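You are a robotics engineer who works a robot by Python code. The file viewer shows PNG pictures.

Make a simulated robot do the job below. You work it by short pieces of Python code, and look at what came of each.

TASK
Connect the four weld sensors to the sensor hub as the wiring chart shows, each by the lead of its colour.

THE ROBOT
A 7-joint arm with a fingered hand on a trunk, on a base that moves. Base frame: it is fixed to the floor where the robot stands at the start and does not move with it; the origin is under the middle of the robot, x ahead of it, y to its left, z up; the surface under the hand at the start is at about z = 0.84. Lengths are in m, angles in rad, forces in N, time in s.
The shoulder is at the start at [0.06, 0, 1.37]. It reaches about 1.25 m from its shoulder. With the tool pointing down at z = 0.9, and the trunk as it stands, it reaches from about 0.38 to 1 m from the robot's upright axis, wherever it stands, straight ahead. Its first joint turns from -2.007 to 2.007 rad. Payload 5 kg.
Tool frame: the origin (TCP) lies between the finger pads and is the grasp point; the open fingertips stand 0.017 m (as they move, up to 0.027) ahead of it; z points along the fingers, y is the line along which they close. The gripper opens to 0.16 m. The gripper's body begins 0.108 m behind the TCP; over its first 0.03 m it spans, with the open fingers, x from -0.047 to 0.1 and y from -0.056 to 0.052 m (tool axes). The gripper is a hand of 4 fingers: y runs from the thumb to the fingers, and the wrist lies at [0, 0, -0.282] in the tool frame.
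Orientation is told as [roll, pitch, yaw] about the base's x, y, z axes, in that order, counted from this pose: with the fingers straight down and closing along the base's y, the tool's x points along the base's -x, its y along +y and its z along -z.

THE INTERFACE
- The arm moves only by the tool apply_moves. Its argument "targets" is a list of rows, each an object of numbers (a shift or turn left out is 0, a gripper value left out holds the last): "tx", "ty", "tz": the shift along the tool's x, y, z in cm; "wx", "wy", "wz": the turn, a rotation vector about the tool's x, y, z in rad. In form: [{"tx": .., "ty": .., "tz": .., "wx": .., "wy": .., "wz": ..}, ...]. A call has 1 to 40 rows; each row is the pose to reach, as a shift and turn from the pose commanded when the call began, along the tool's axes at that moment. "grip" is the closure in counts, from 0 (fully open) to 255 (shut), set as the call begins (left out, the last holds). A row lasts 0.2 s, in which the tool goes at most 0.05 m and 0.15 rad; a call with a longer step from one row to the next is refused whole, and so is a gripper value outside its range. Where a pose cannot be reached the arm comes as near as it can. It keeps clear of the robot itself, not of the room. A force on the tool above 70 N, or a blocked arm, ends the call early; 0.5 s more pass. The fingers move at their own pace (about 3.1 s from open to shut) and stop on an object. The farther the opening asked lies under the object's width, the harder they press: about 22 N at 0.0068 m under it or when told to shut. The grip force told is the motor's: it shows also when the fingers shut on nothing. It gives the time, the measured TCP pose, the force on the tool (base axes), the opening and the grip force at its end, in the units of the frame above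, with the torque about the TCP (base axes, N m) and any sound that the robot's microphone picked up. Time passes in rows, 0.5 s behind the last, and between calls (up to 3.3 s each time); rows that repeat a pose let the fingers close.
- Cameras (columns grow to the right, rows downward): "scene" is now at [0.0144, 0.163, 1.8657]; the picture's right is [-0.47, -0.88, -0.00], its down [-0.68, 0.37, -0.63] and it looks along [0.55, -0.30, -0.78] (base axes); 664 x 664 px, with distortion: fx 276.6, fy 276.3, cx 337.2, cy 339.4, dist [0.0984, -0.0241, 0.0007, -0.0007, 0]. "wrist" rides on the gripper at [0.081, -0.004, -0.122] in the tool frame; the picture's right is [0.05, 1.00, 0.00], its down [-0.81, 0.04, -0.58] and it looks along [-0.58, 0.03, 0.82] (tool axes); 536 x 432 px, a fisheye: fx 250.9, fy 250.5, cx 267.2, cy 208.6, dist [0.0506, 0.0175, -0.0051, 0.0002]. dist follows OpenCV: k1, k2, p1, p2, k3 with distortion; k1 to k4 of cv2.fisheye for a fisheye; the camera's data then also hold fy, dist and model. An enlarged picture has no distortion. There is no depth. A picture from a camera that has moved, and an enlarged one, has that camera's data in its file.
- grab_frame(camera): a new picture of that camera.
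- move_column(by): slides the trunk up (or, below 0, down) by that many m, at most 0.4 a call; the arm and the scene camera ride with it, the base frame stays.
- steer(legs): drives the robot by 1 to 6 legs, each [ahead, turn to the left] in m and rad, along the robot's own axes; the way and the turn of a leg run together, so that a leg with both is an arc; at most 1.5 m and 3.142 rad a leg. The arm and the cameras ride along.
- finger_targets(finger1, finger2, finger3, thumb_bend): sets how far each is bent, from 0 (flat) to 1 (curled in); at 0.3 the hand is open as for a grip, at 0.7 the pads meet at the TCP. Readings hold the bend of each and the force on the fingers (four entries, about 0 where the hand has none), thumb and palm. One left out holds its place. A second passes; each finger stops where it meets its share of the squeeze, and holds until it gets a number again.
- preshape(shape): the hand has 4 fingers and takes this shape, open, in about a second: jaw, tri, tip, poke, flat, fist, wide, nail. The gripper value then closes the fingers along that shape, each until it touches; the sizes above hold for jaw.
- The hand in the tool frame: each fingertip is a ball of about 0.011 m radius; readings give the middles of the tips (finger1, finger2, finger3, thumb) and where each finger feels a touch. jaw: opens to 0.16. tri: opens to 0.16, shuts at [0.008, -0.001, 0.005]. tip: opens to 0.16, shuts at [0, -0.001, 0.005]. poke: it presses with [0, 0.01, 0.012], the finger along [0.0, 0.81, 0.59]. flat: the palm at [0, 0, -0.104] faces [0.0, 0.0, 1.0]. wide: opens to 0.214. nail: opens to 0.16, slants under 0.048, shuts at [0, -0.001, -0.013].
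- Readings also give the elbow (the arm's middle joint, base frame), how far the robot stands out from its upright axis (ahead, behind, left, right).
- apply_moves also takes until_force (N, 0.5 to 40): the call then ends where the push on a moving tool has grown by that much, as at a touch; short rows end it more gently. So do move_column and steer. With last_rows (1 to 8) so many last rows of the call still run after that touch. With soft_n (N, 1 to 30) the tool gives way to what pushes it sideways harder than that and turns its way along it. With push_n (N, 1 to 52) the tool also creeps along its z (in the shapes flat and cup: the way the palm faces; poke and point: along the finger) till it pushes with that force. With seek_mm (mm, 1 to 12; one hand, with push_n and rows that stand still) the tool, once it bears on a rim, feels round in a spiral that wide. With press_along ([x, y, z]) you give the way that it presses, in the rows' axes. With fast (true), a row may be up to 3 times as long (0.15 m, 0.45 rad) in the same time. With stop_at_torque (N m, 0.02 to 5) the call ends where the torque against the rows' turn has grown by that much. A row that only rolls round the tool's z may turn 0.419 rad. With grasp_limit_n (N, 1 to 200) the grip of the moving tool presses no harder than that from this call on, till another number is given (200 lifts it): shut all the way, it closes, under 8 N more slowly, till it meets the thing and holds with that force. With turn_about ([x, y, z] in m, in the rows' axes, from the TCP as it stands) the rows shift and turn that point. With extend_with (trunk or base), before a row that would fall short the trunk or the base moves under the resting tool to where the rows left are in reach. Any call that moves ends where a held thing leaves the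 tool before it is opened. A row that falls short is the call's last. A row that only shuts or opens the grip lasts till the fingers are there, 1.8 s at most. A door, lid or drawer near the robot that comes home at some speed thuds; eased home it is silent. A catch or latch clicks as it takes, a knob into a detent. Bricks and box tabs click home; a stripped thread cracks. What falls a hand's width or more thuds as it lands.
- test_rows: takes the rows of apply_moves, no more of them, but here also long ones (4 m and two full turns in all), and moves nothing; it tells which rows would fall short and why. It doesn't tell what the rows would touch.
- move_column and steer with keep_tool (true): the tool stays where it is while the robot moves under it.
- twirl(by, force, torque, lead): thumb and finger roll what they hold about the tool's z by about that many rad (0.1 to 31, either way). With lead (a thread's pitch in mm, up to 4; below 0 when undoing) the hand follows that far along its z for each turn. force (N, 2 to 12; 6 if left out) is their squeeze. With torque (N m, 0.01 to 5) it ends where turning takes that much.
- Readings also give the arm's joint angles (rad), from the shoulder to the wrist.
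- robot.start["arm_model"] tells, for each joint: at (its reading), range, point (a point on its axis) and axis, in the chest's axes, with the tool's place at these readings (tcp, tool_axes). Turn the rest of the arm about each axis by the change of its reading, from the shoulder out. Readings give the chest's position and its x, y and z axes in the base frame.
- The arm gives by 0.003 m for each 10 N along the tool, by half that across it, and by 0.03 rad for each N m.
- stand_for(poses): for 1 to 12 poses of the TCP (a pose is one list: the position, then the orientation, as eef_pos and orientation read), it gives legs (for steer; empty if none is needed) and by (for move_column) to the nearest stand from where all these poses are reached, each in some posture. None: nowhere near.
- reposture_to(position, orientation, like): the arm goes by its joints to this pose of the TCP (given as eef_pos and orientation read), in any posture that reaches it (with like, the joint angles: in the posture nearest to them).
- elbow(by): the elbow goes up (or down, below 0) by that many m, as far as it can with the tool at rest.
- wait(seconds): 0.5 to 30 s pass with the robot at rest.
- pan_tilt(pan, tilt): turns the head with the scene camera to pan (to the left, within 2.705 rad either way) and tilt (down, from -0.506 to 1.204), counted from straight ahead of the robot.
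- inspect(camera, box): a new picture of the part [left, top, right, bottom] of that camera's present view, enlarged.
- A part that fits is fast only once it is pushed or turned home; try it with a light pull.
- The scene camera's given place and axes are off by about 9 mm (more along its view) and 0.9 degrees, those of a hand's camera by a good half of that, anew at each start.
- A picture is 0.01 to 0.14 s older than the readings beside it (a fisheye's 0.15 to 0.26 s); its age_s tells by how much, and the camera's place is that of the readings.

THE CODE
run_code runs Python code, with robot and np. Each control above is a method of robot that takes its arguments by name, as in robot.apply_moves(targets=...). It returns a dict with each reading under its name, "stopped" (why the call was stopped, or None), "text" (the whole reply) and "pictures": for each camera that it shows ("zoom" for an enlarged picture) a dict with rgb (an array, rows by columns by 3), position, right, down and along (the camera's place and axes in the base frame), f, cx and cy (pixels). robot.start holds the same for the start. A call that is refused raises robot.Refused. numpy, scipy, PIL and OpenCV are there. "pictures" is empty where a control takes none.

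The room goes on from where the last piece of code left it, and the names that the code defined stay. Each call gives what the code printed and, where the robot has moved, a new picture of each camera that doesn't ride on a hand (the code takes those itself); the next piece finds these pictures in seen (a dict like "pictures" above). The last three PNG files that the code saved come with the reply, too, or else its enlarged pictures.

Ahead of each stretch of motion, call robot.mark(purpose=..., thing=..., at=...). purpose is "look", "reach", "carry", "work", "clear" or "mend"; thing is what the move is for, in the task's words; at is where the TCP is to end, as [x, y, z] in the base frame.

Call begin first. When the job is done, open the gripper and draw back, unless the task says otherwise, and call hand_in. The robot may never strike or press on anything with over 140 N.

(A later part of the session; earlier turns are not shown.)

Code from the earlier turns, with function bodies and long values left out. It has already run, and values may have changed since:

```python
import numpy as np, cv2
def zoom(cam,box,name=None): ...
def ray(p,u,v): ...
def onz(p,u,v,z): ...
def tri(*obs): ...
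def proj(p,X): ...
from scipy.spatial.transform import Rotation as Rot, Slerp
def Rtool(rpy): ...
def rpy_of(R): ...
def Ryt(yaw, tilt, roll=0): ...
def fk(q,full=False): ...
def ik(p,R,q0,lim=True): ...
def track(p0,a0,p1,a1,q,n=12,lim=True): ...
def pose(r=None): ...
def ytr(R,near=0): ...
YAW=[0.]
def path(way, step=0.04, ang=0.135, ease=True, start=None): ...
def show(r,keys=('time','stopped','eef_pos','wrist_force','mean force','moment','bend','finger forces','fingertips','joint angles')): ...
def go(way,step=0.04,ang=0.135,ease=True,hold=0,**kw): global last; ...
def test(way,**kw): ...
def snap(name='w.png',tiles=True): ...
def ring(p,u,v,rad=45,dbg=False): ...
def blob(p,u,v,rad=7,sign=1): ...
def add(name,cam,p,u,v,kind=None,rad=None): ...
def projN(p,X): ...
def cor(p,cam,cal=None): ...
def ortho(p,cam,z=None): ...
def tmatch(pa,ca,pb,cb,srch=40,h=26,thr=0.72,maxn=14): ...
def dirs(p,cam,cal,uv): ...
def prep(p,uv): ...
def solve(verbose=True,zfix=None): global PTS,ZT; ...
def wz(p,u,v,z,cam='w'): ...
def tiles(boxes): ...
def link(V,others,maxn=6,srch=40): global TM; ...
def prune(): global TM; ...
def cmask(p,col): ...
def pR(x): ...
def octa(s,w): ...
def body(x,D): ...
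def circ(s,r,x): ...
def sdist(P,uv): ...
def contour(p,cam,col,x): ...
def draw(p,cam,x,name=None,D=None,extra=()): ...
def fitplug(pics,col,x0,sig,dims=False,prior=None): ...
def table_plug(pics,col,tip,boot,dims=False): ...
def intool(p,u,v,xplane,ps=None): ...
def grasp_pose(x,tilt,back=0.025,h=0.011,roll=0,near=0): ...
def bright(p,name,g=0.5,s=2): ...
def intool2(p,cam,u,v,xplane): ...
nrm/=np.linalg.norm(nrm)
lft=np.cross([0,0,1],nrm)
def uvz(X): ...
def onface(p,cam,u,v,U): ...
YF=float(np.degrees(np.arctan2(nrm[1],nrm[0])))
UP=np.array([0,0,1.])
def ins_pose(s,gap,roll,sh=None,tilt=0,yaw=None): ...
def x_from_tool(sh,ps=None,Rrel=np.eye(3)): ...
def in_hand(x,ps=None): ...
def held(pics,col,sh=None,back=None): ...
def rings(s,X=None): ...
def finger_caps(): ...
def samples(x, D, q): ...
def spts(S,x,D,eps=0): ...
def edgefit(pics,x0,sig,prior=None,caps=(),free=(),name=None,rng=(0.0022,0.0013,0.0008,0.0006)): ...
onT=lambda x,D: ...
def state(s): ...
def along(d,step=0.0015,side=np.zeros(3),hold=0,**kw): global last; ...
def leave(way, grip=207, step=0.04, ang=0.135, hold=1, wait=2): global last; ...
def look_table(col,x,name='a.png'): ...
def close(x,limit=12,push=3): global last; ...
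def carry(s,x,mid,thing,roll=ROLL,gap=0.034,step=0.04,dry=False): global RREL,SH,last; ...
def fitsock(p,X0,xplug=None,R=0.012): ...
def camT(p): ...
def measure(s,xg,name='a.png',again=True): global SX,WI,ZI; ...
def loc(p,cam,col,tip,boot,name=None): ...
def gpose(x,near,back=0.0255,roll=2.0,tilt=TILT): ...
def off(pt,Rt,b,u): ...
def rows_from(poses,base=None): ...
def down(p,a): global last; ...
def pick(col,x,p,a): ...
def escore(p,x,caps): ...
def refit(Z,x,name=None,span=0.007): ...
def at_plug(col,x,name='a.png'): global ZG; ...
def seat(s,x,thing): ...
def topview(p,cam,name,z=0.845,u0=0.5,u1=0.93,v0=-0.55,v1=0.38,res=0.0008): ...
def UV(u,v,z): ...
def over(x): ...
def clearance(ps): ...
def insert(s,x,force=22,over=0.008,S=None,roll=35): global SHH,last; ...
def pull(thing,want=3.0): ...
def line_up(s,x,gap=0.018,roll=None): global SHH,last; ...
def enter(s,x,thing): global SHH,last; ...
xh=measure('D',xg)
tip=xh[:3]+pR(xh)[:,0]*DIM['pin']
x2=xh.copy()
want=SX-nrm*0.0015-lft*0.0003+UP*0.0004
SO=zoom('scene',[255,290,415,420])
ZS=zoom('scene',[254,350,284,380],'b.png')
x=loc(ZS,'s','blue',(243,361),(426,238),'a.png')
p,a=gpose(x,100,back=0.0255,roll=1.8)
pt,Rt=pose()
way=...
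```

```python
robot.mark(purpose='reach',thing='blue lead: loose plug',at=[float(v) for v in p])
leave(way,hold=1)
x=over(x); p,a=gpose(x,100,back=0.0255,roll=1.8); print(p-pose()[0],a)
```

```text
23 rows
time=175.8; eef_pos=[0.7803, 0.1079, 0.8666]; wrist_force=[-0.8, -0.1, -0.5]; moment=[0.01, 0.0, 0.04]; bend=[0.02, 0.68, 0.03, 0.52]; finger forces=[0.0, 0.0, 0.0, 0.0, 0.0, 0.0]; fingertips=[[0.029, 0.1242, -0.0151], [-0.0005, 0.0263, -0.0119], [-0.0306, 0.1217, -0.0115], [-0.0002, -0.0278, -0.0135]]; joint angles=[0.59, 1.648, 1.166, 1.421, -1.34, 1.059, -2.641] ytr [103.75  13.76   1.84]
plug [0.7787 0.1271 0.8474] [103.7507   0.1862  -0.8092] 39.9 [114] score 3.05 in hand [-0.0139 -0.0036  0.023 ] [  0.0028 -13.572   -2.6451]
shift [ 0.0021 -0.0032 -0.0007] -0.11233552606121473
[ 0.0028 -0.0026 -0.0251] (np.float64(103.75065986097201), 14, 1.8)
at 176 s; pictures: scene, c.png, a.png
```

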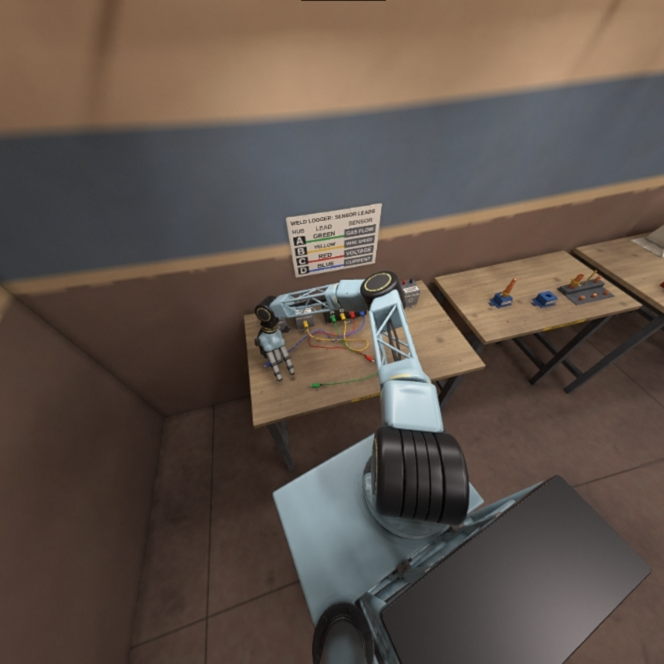

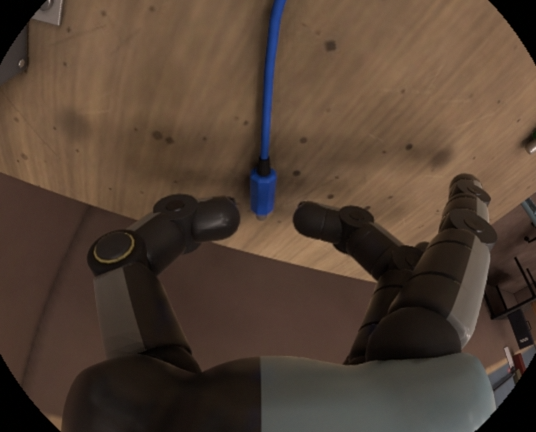

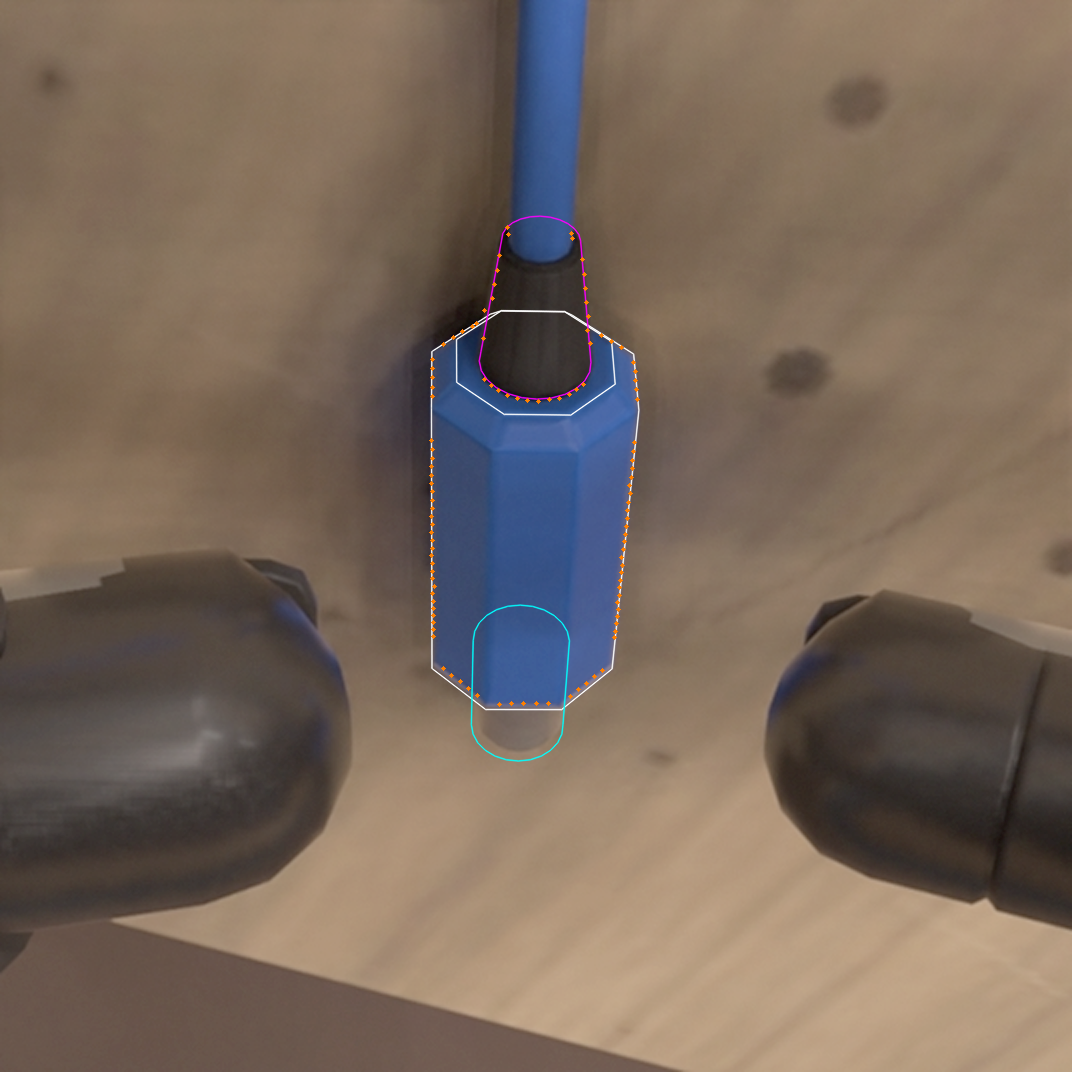

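```python
x[:3]+=pR(x)[:,0]*0.0022
p,a=gpose(x,100,back=0.0255,roll=1.8)
x=pick('blue',x,p,a)
```

```text
time=178.0; stopped=stopped in row 9: the force on the tool changed by as much as was asked; the commanded pose now lies on the row's line, as far along as the tool got; eef_pos=[0.7845, 0.107, 0.8401]; wrist_force=[-0.2, 0.4, 2.0]; moment=[0.02, -0.06, -0.01]; bend=[0.02, 0.68, 0.03, 0.53]; finger forces=[0.1, 0.0, 0.0, 0.1, 1.5, 0.1]; fingertips=[[0.029, 0.1242, -0.0151], [-0.0005, 0.0263, -0.0119], [-0.0306, 0.1217, -0.0115], [-0.0002, -0.0278, -0.0135]]; joint angles=[0.578, 1.681, 1.157, 1.381, -1.354, 1.047, -2.658] ytr [103.96  13.87   1.95]
[None, None, None, [0.0082, -0.0196, -0.0014]]
plug [0.7787 0.1275 0.8473] [103.7433  -0.7024  -1.2725] 30.7 [113] score 2.99 in hand [-0.0224  0.0009 -0.0019] [ -0.2452 -14.5684  -3.2783]
time=179.5; eef_pos=[0.7814, 0.1069, 0.8406]; wrist_force=[-1.8, -0.3, 2.4]; mean force=[-0.01, -0.34, 0.88]; moment=[-0.13, 0.28, 0.0]; bend=[0.05, 0.73, 0.09, 0.57]; finger forces=[2.7, 8.8, 0.1, 0.0, 8.7, 0.0]; fingertips=[[0.0298, 0.12, -0.0111], [-0.0002, 0.013, -0.013], [-0.0301, 0.1165, -0.008], [0.0001, -0.0199, -0.0138]]; joint angles=[0.579, 1.677, 1.154, 1.388, -1.353, 1.049, -2.655] ytr [103.67  13.88   2.17]
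[[0.031, 0.1193, -0.0031], [-0.0004, 0.0051, -0.0116], None, [-0.0003, -0.0115, -0.012]] 0.0121 11.9
plug [0.7784 0.1263 0.8476] [101.9971  -0.9772   0.7018] 18.9 [55] score 2.55 in hand [-0.0207 -0.0014 -0.0021] [ -1.7651 -14.7827  -1.8903]
at 180 s; pictures: scene, a.png, b.png
```

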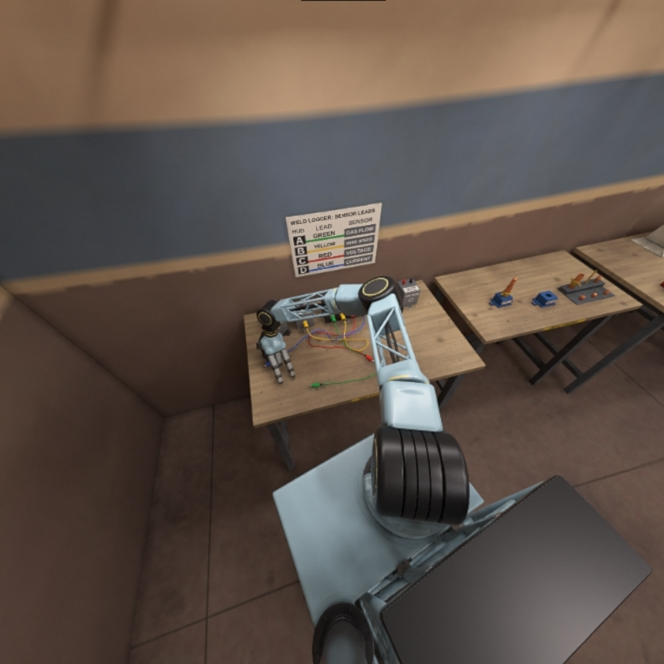

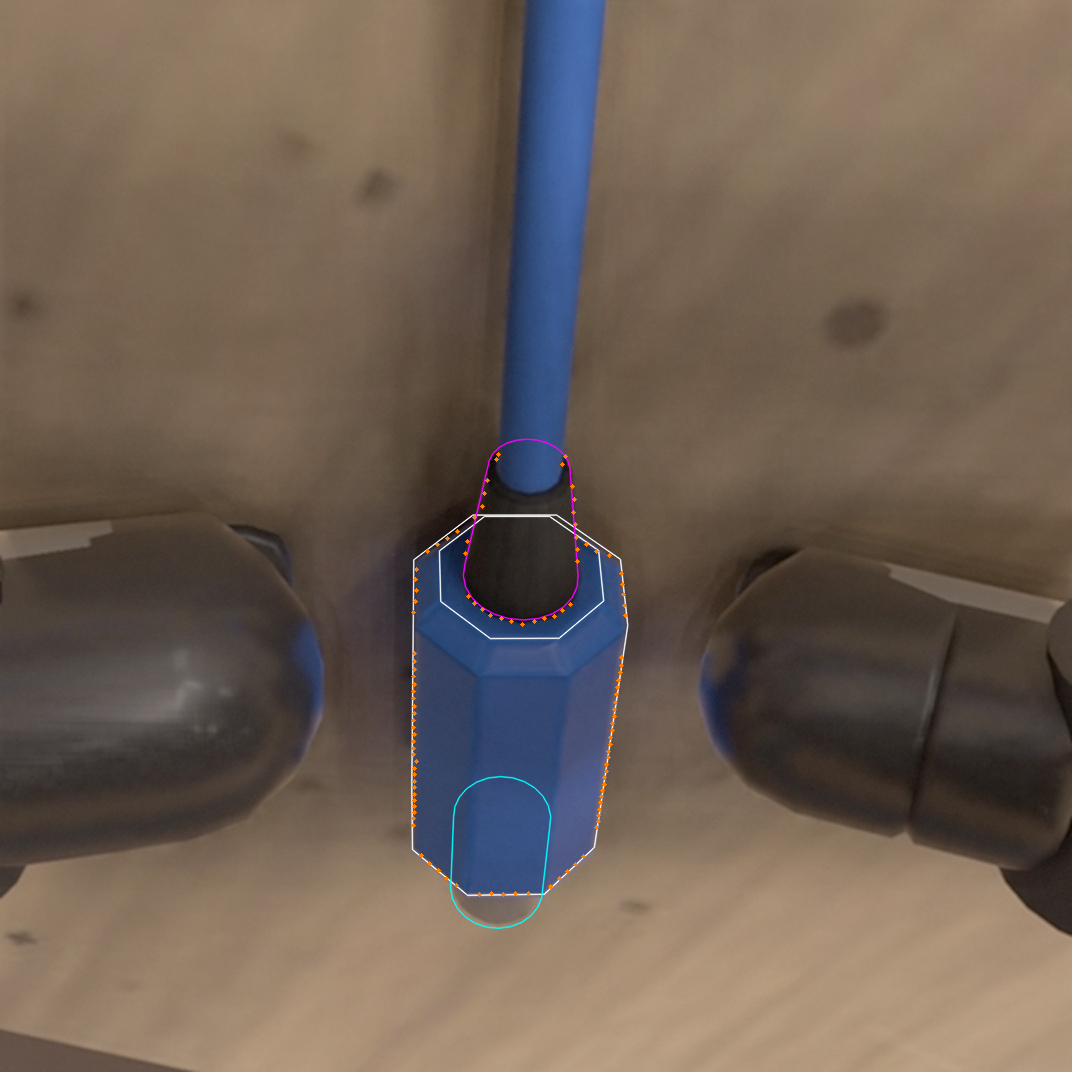

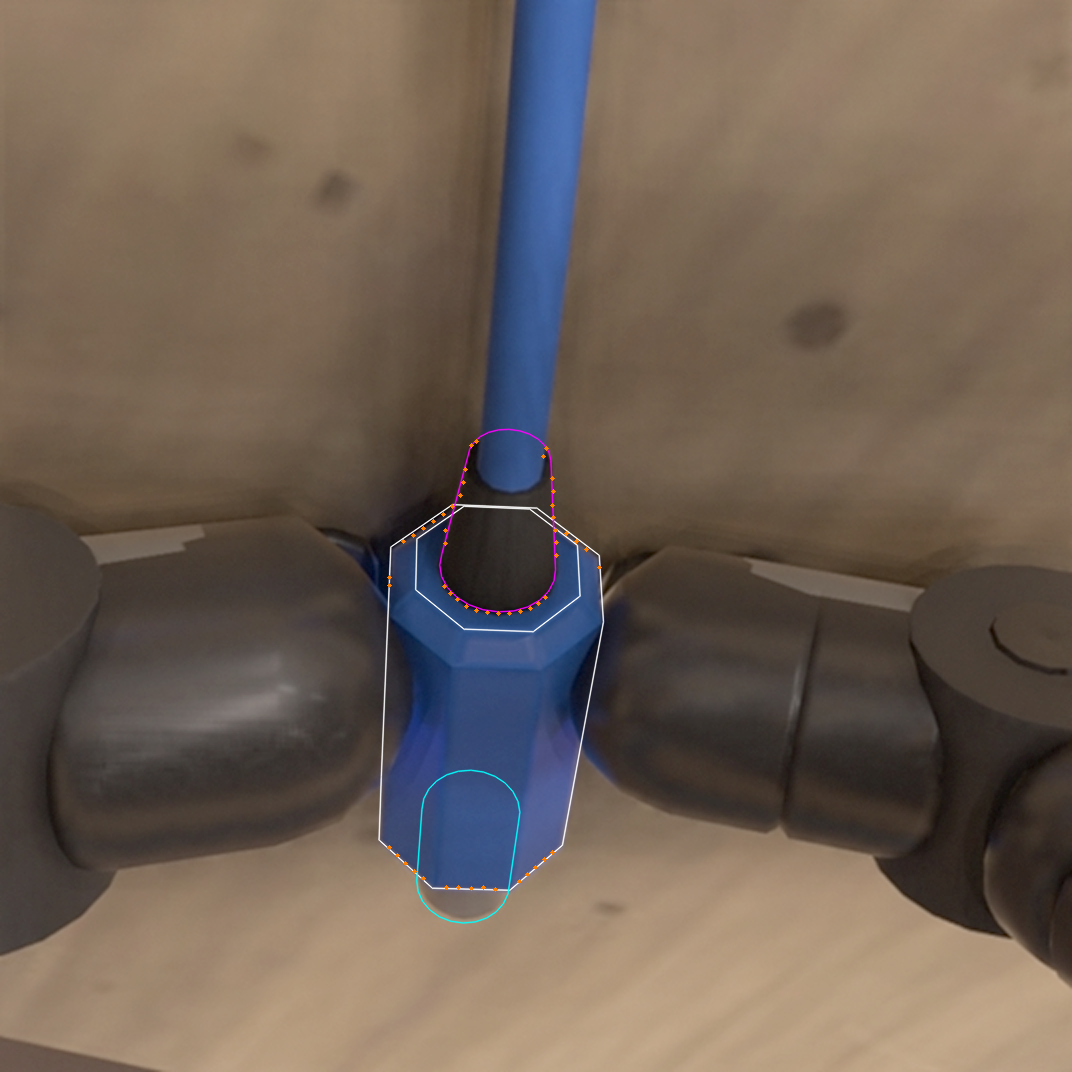

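```python
xg=x.copy(); pt,Rt=pose(); SH,an=in_hand(xg); a0=ytr(Rt,YAW[0])
p,a=ins_pose('cur',0.030,6,SH,tilt=14.8,yaw=YF+1.5); print(uvz(p),a)
way=[(pt+UP*0.016,tuple(a0)),(UV(0.765,0.268,0.88),(65,14,3)),(UV(0.798,0.24,0.892),(18,14.4,5)),(p-nrm*0.022+UP*0.005,(a[0]+3,a[1],a[2])),(p,a)]
ps=[(pt+UP*0.006,Rt)]+path(way,start=(pt+UP*0.006,Rt)); ps+=[ps[-1]]
print(len(ps),robot.test_rows(targets=rows_from(ps))['text']); clearance(ps)
```

```text
[0.8574 0.2196 0.878 ] (-11.296502762842932, 14.8, 6)
19 every row is in reach
fingertips at the last pose, as now bent (base frame): [[0.877, 0.148, 0.893], [0.884, 0.038, 0.891], [0.934, 0.132, 0.906], [0.877, 0.004, 0.889]]
u,v,z [0.738 0.277 0.847] yaw -256.0 table -0.014 face 0.08
u,v,z [0.745 0.275 0.871] yaw -266.0 table 0.011 face 0.071
u,v,z [0.755 0.272 0.876] yaw 79.0 table 0.017 face 0.06
u,v,z [0.766 0.268 0.88 ] yaw 64.0 table 0.021 face 0.056
u,v,z [0.775 0.26  0.886] yaw 49.0 table 0.028 face 0.057
u,v,z [0.785 0.251 0.89 ] yaw 33.0 table 0.033 face 0.062
u,v,z [0.798 0.24  0.892] yaw 18.0 table 0.036 face 0.069
u,v,z [0.813 0.229 0.889] yaw 3.0 table 0.034 face 0.074
u,v,z [0.844 0.219 0.881] yaw -10.0 table 0.027 face 0.026
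u,v,z [0.857 0.22  0.878] yaw -11.0 table 0.024 face 0.01
at 180 s; pictures: scene
```

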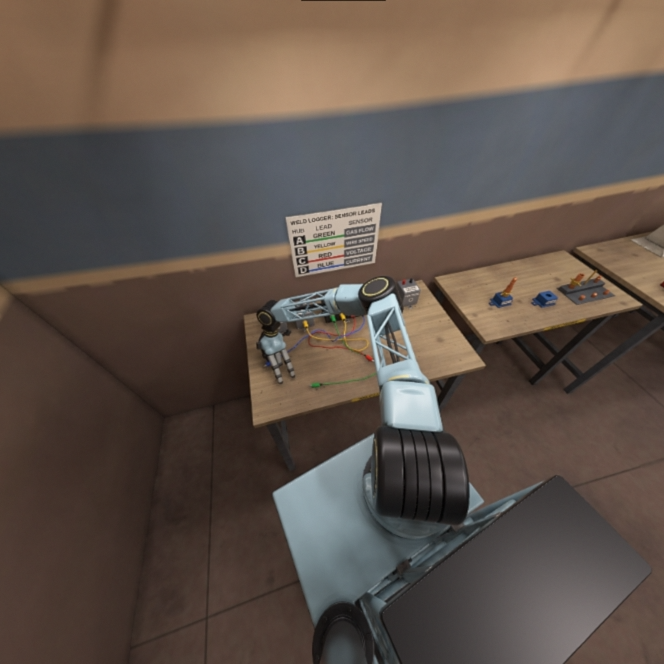

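```python
robot.mark(purpose='carry',thing='blue lead: plug to the current sensor',at=[float(v) for v in ins_pose('cur',0,6,SH,tilt=14.8)[0]])
last=robot.apply_moves(targets=rows_from(ps),grasp_limit_n=200); YAW[0]=ytr(pose()[1],a[0])[0]; show(last); print(last.get('touch'))
xh=measure('cur',xg); print(in_hand(xh))
```

```text
time=183.6; eef_pos=[0.886, 0.0242, 0.8759]; wrist_force=[0.0, -0.1, -0.3]; moment=[0.0, -0.01, -0.03]; bend=[0.27, 0.73, 0.27, 0.57]; finger forces=[0.1, 19.0, 0.0, 0.1, 18.6, 0.0]; fingertips=[[0.0295, 0.0942, 0.0041], [-0.0005, 0.0145, -0.012], [-0.03, 0.0951, 0.0051], [-0.0007, -0.0195, -0.0148]]; joint angles=[0.569, 1.499, 0.983, 1.429, -1.62, 0.78, -0.428] ytr [-11.32  15.16   6.25]
[None, [0.0003, 0.0057, -0.0117], None, [0.0, -0.0107, -0.012]]
socket [ 0.0016  0.0001 -0.0005] n 58 rms 0.44
moved in hand [-0.0001 -0.      0.0005] [-0.0281 -0.3817  0.1859] cost 13.7 [56]
angles [-13.0569  -0.0913   5.0635] tip-socket [-0.0169 -0.0015 -0.0005]
(array([-0.0205, -0.0029, -0.0034]), array([ -1.8022, -15.0552,  -1.6558]))
at 184 s; pictures: scene, b.png, a.png
```

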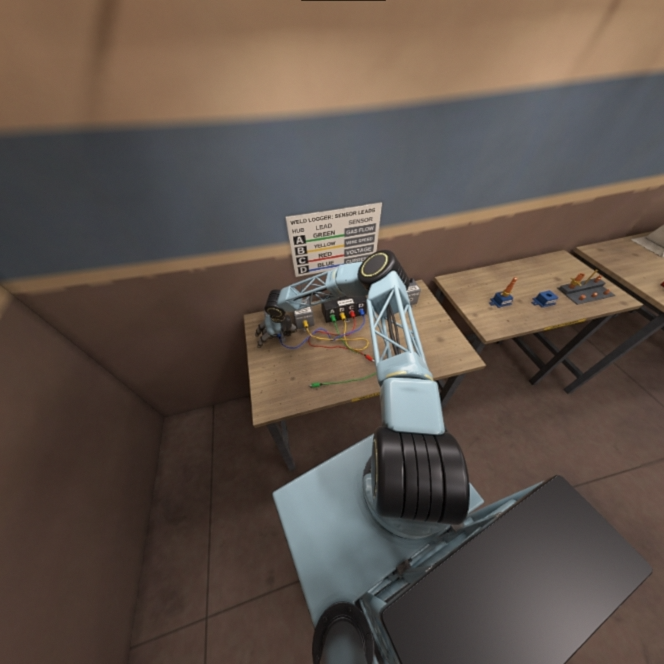

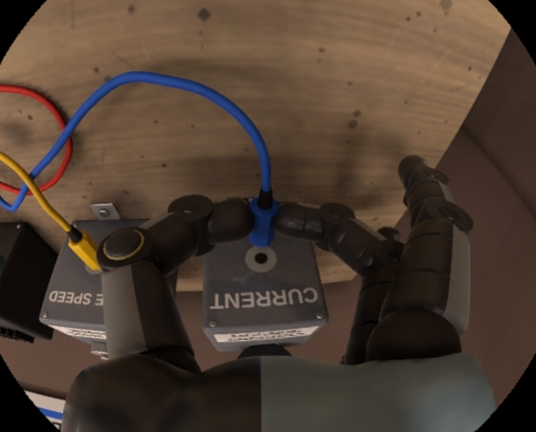

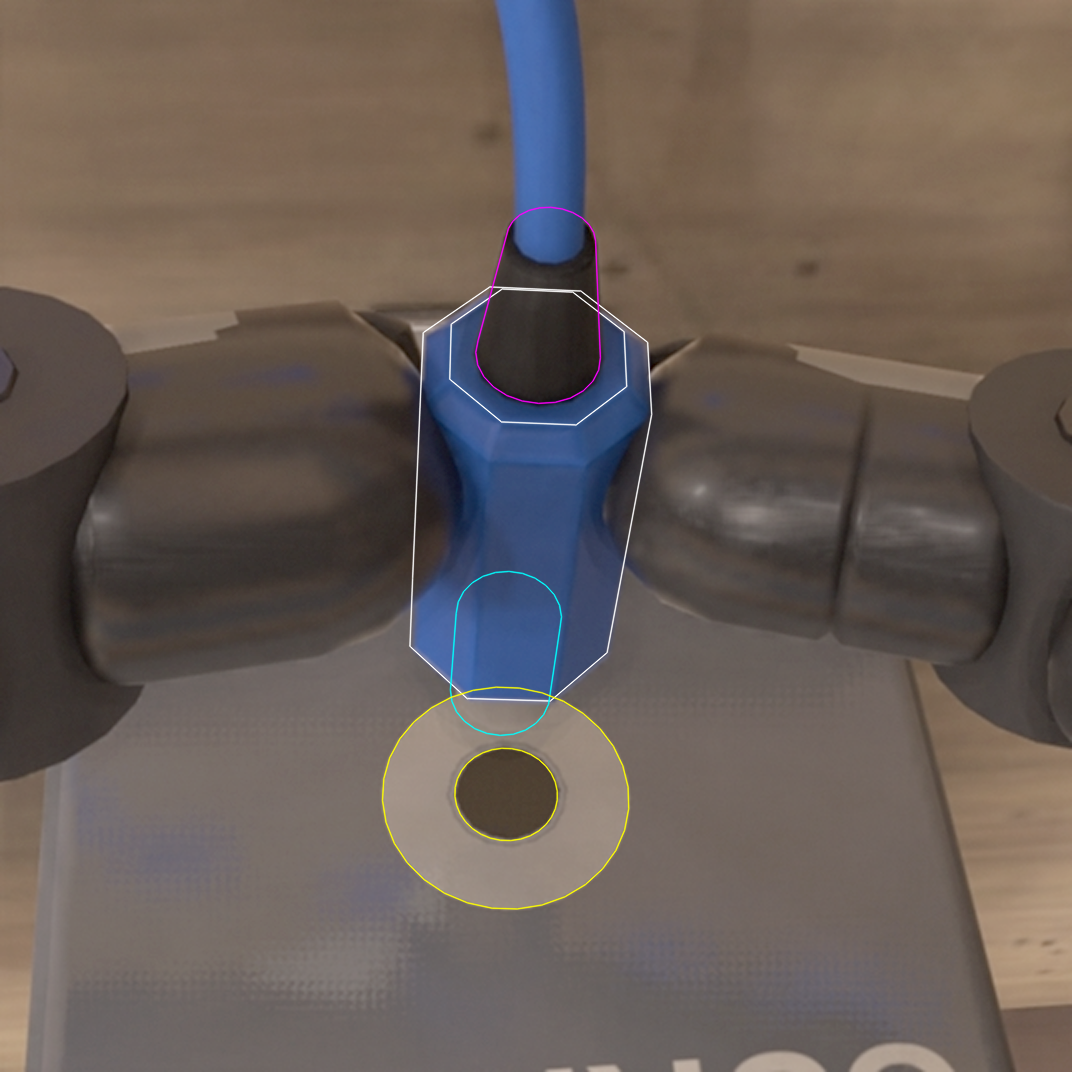

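```python
def line_up(s,x,gap=0.0175,roll=None,thing='plug'):
    global last,SHH
    pt,Rt=pose(); ax=pR(x)[:,0]; rv=np.cross(ax,nrm)
    if roll: rv=rv+nrm*np.radians(roll-ytr(Rt)[2])
    Rn=Rot.from_rotvec(rv).as_matrix()@Rt; sh=Rt.T@(x[:3]-pt); at=lambda g:SX-nrm*g-Rn@sh
    g0=(SX-x[:3])@nrm; ps=[]
    for f,t in ((0.5,0.3),(0.9,0.65),(1,0.92),(1,1),(1,1),(1,1)):
        ps.append((at(g0+(gap-g0)*t)+(1-f)*(pt-at(g0)),Rot.from_rotvec(rv*f).as_matrix()@Rt))
    robot.mark(purpose='work',thing='push the '+thing+' into its socket',at=[float(v) for v in at(0)])
    last=robot.apply_moves(targets=rows_from(ps),until_force=4); show(last); SHH=sh
line_up('cur',xh,thing='blue plug')
xh=measure('cur',xg)
Zc=zoom('wrist',[240,228,284,272]); bright(Zc,'c.png',0.6,1.5)
```

```text
time=185.0; eef_pos=[0.8977, 0.0241, 0.8771]; wrist_force=[-0.6, 0.4, -0.2]; mean force=[-0.04, 0.01, -0.22]; moment=[0.02, 0.01, 0.02]; bend=[0.27, 0.73, 0.27, 0.57]; finger forces=[0.0, 18.9, 0.0, 0.0, 18.6, 0.0]; fingertips=[[0.0295, 0.0942, 0.0041], [-0.0005, 0.0145, -0.012], [-0.03, 0.0951, 0.0051], [-0.0007, -0.0195, -0.0148]]; joint angles=[0.562, 1.52, 1.004, 1.386, -1.614, 0.796, -0.466] ytr [-11.22  15.27   6.14]
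socket [ 0.0007  0.0007 -0.0013] n 50 rms 0.42
moved in hand [-0.      0.0002  0.0005] [ 0.2844 -0.4425  0.7624] cost 15.9 [59]
angles [-12.7347  -0.0253   5.5836] tip-socket [-0.0032  0.0001  0.0005]
at 185 s; pictures: scene, b.png, a.png, c.png
```

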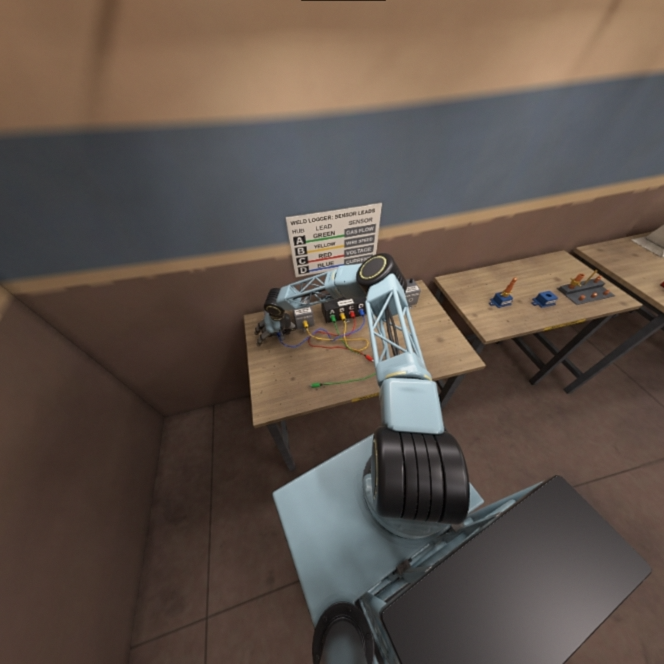

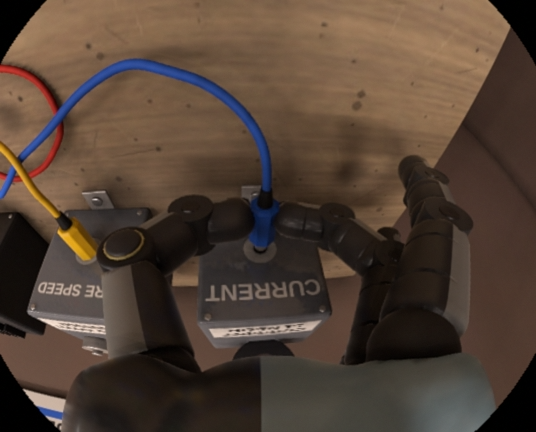

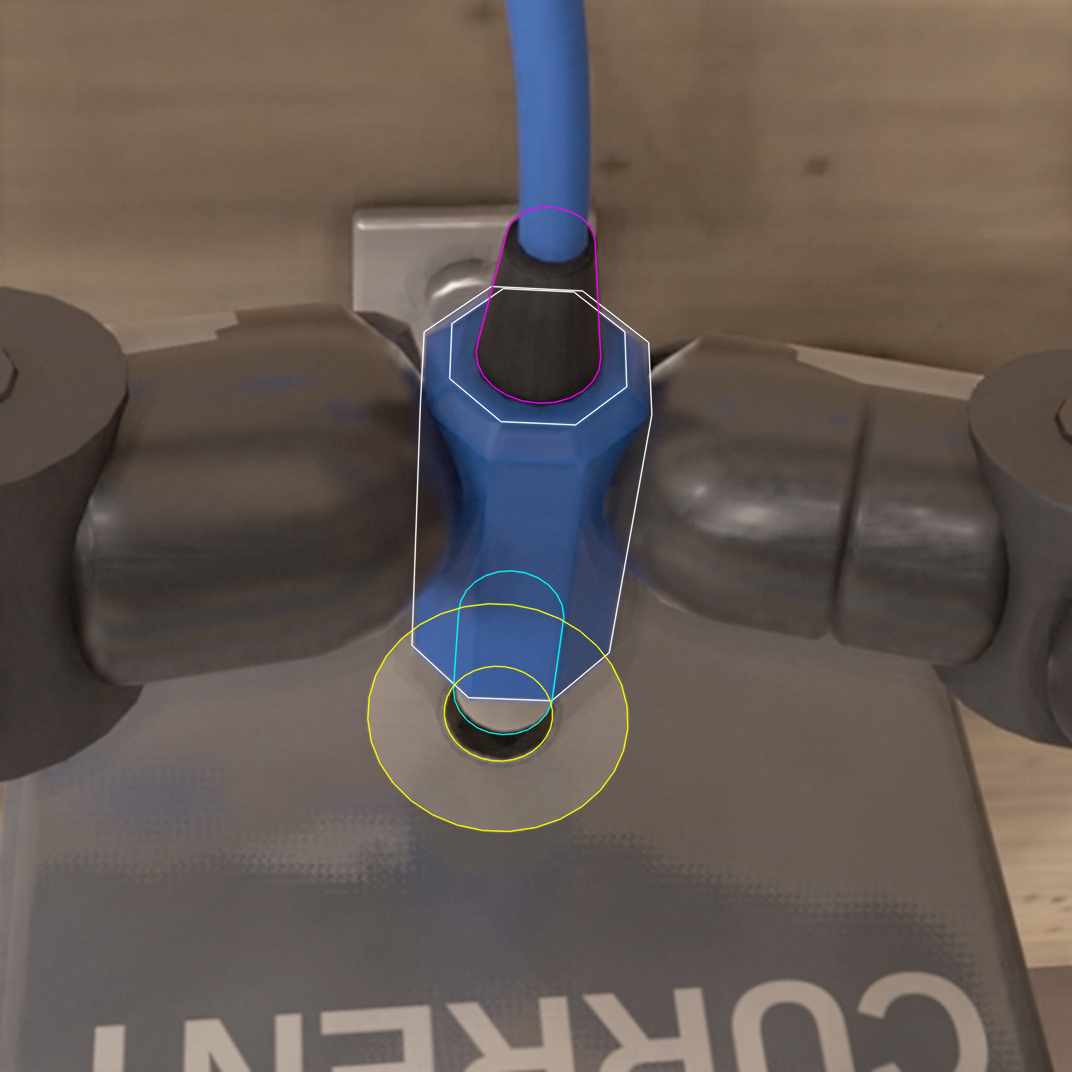

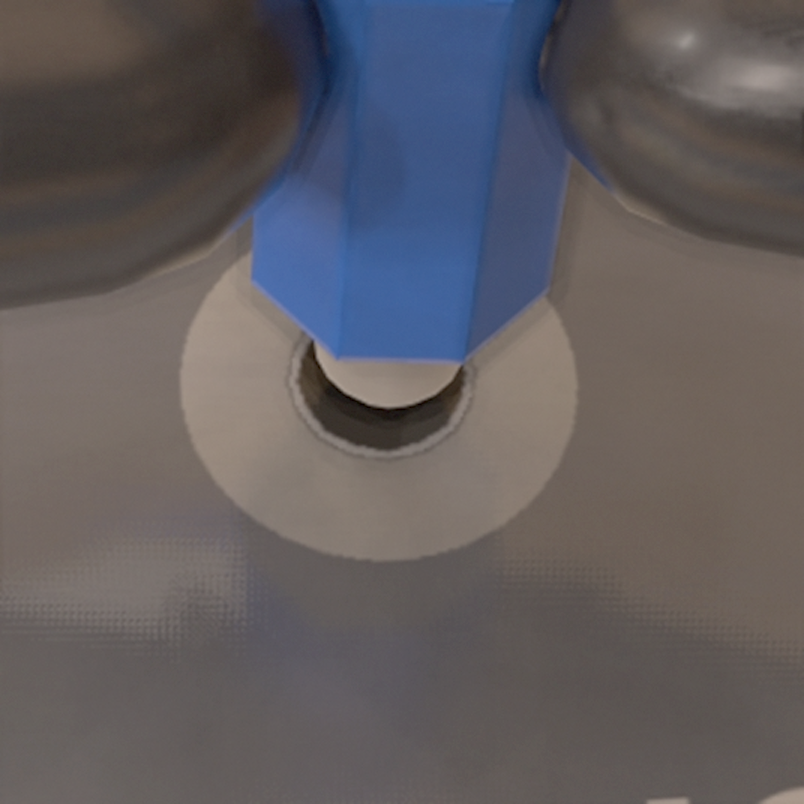

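```python
x2=xh.copy(); x2[2]-=0.0003; x2[:3]+=lft*0.0002
enter('cur',x2,'blue plug in the current sensor')
```

```text
time=186.8; stopped=stopped in row 6: the force on the tool changed by as much as was asked; the commanded pose now lies on the row's line, as far along as the tool got; eef_pos=[0.9063, 0.0204, 0.8773]; wrist_force=[2.5, -0.5, -0.3]; moment=[0.02, 0.01, 0.01]; bend=[0.27, 0.73, 0.27, 0.57]; finger forces=[0.1, 18.7, 0.1, 0.1, 18.4, 0.1]; fingertips=[[0.0295, 0.0942, 0.0041], [-0.0005, 0.0145, -0.012], [-0.03, 0.0951, 0.0051], [-0.0003, -0.0186, -0.0145]]; joint angles=[0.553, 1.525, 1.004, 1.356, -1.595, 0.796, -0.494] ytr [-11.19  15.28   6.25]
pin in by 0.006 F [ 2.5  0.1 -0.3]
time=188.4; eef_pos=[0.9157, 0.0165, 0.8772]; wrist_force=[-5.9, 1.7, -1.5]; moment=[-0.01, -0.03, -0.01]; bend=[0.27, 0.73, 0.27, 0.57]; finger forces=[0.0, 20.0, 0.0, 0.0, 19.9, 0.1]; fingertips=[[0.0295, 0.0942, 0.0041], [-0.0005, 0.0145, -0.012], [-0.03, 0.0951, 0.0051], [-0.0011, -0.0185, -0.0149]]; joint angles=[0.543, 1.529, 1.002, 1.326, -1.574, 0.794, -0.518] ytr [-11.27  15.22   6.19]
['heard: snap'] [None, [0.0001, 0.0066, -0.0126], None, [-0.0003, -0.0096, -0.0111]] moved 0.01 of 0.008 F [-6.1  0.4 -1.5]
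time=189.3; eef_pos=[0.9152, 0.0166, 0.8773]; wrist_force=[1.5, -0.6, -0.1]; moment=[0.01, 0.05, 0.02]; bend=[0.27, 0.73, 0.27, 0.57]; finger forces=[0.1, 19.4, 0.0, 0.0, 19.1, 0.0]; fingertips=[[0.0295, 0.0942, 0.0041], [-0.0005, 0.0145, -0.012], [-0.03, 0.0951, 0.0051], [-0.0011, -0.0185, -0.0149]]; joint angles=[0.543, 1.527, 1.0, 1.328, -1.573, 0.794, -0.518] ytr [-11.28  15.1    6.2 ]
pull F(u,v,z) [ 1.6 -0.3 -0.1]
at 189 s; pictures: scene, a.png, b.png
```

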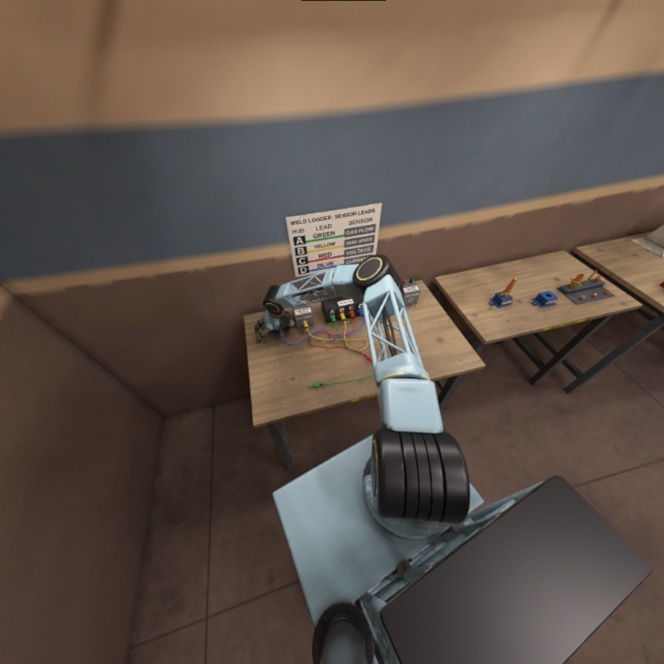

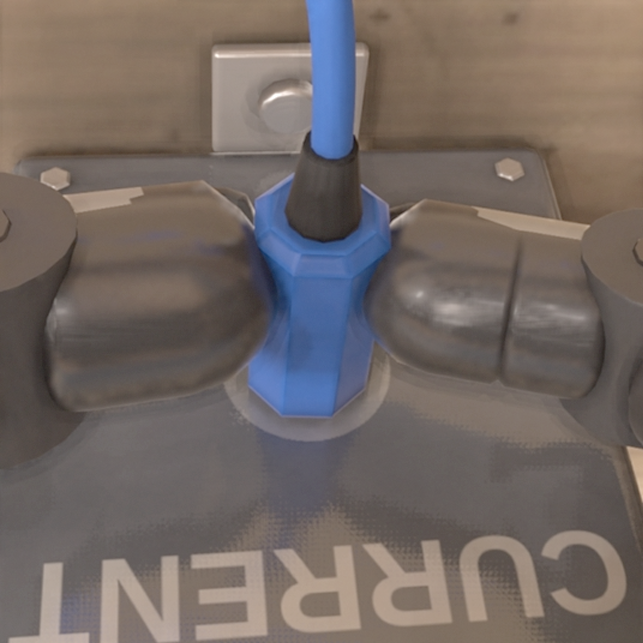

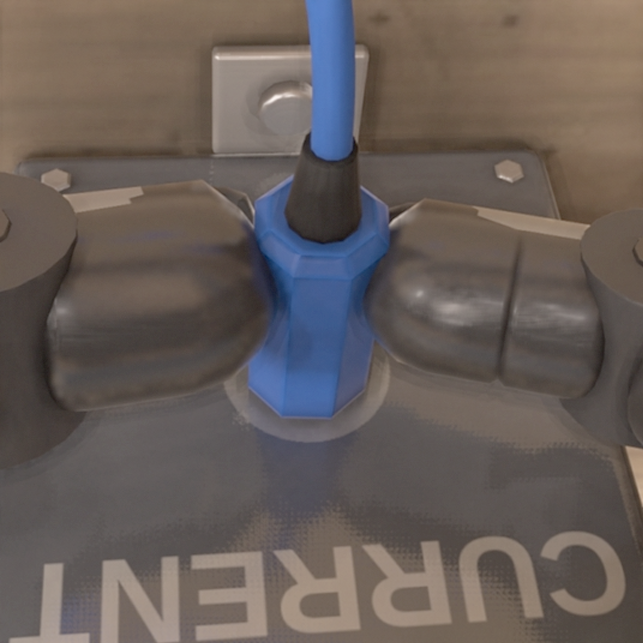

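```python
SO=zoom('scene',[255,290,415,420],'c.png'); topview(SO,'s','a.png')
ZS=zoom('scene',[302,370,332,400],'b.png')
print(robot.start['arm_model'])
```

```text
{'at': [1.11143, 0.63268, 0.42167, 1.83102, -0.36006, 0.75381, -2.06717], 'range': [[-1.95477, 1.95477], [-0.31416, 2.70526], [-2.56563, 2.56563], [0.03491, 2.56563], [-2.86234, 2.86234], [-2.00713, 2.00713], [-3.00197, 3.00197]], 'point': [[0.0599, 0.0002, -0.0999], [0.0599, 0.0002, 0.0001], [0.0992, -0.0792, 0.1209], [0.2207, -0.285, 0.3794], [0.3282, -0.3605, 0.2996], [0.5169, -0.4625, 0.0712], [0.517, -0.4625, 0.0012]], 'axis': [[0.0001, -0.0001, -1.0], [0.8963, 0.4434, 0.0], [0.2621, -0.5299, 0.8065], [0.6715, 0.7004, 0.2419], [0.6023, -0.3257, -0.7288], [0.4764, 0.8793, 0.0007], [0.0008, 0.0004, -1.0]], 'slides': [False, False, False, False, False, False, False], 'tcp': [0.5172, -0.4624, -0.2105], 'tool_axes': [[-1.0, 0.0, -0.0008], [0.0, 1.0, 0.0004], [0.0008, 0.0004, -1.0]]}
at 189 s; pictures: c.png, a.png, b.png
```

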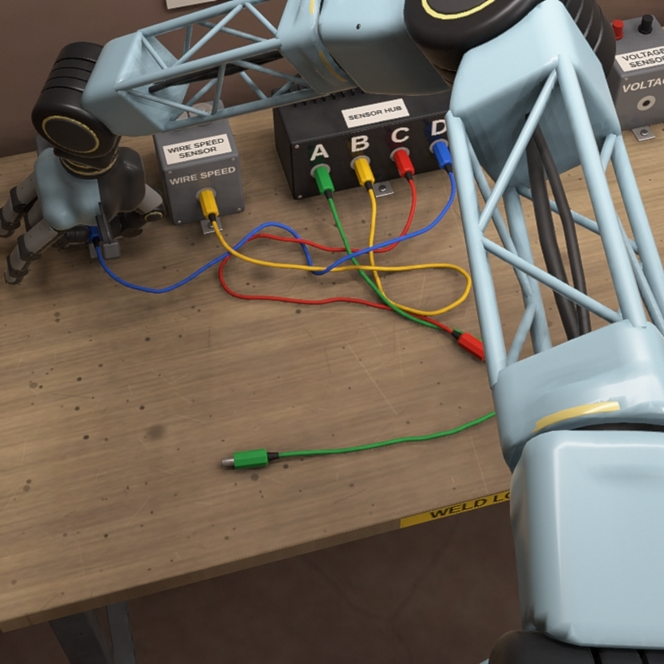

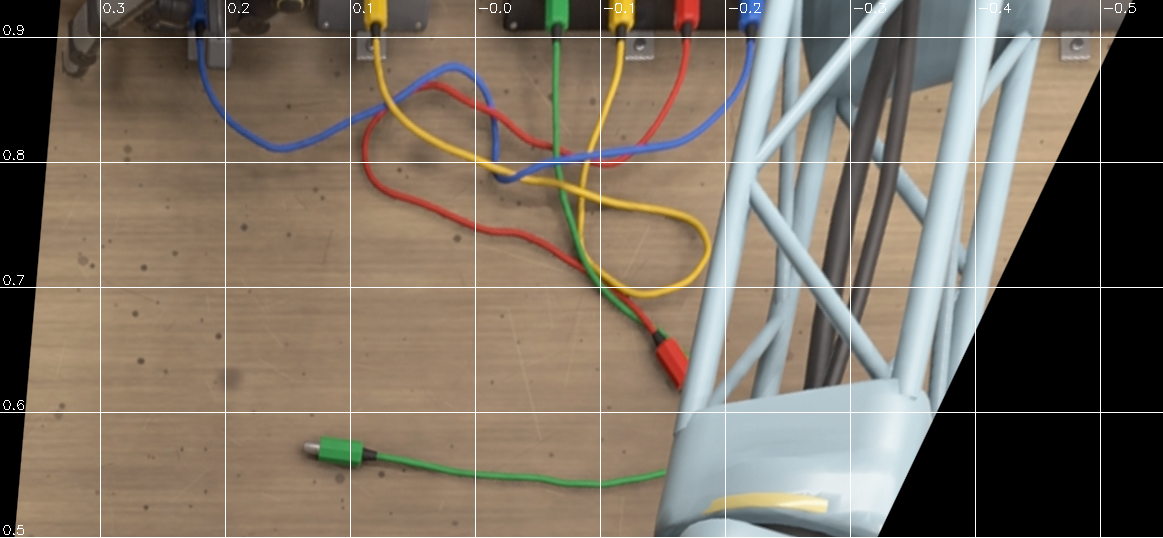

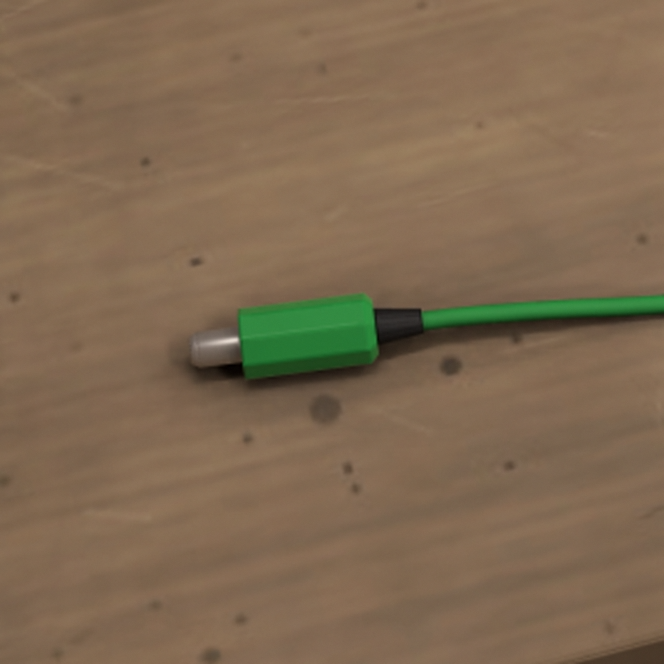

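```python
Z1=zoom('scene',[340,345,380,385],'a.png')
g=robot.grab_frame(camera='scene')['pictures']['scene']
Z2=zoom('scene',[352,346,376,370],'b.png')
W=snap('c.png')
```

```text
at 189 s; pictures: a.png, b.png, c.png
```

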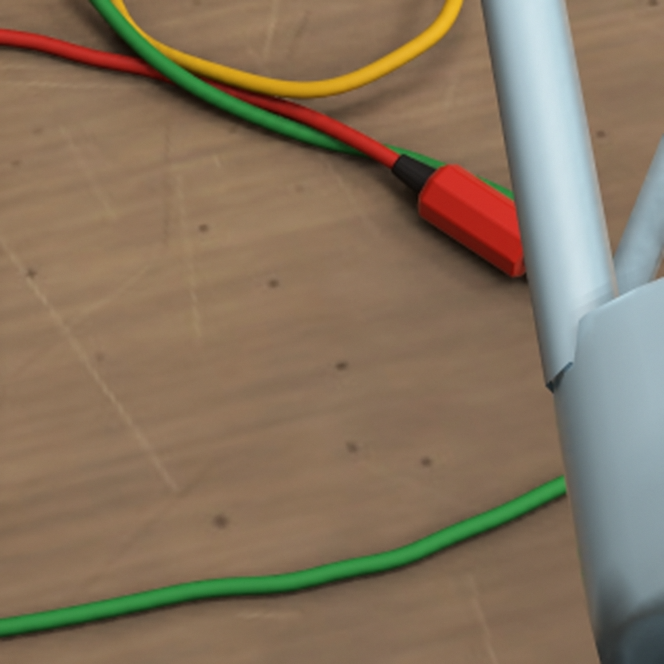

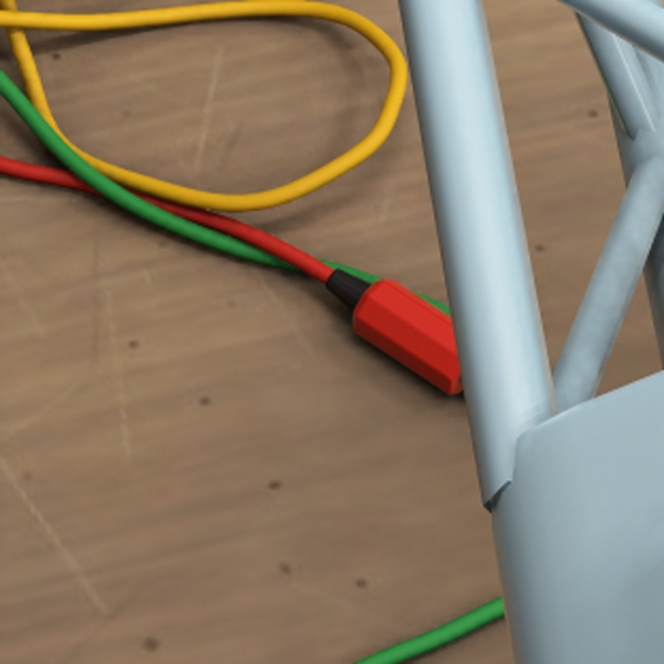

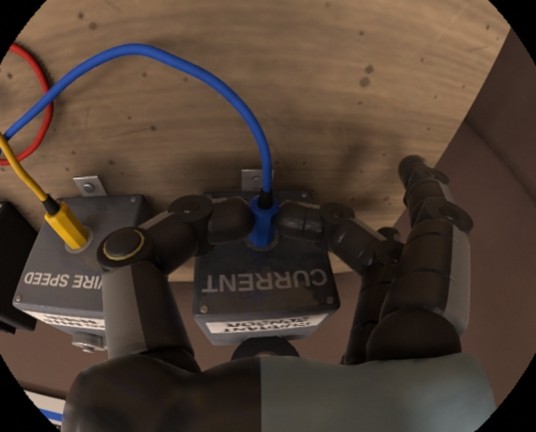

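```python
xr=np.r_[UV(0.628,-0.168,0.8481),np.radians(-163),0,0]
tipw=wz(Z1,560,262,0.848,'s'); bootw=wz(Z1,397,160,0.848,'s'); h=np.arctan2(*(tipw-bootw)[[1,0]]); print(np.degrees(h))
d=np.array([np.cos(h),np.sin(h),0]); xr=np.r_[bootw+d*0.046,h,0,0]
xr,sd,c,n=edgefit([(Z1,'s')],xr,[0.01,0.01,0.01,0.2,0.01,0.05],onT,name='a.png'); print(uvz(xr[:3]),np.degrees(xr[3]),c,n)
for px in [(340,145),(400,152),(435,163),(480,180),(510,193)]:
    print(px,(pR(xr).T@(wz(Z1,*px,0.8425,'s')-xr[:3])).round(4))
xg2=loc(ZS,'s','green',(191,349),(422,320)); print(uvz(xg2[:3]))
```

```text
-157.6290592102597
[ 0.6232 -0.1683  0.8481] -159.11813174830303 3.8927901535702754 [83]
(340, 145) [-0.0644 -0.002  -0.0056]
(400, 152) [-0.05    0.007  -0.0056]
(435, 163) [-0.0402  0.0103 -0.0057]
(480, 180) [-0.0271  0.0137 -0.0057]
(510, 193) [-0.018   0.0156 -0.0057]
green [ 0.5825 -0.0046  0.8481] 69.73303052920149 2.4 [112]
[0.569  0.1245 0.8481]
at 189 s; pictures: a.png
```

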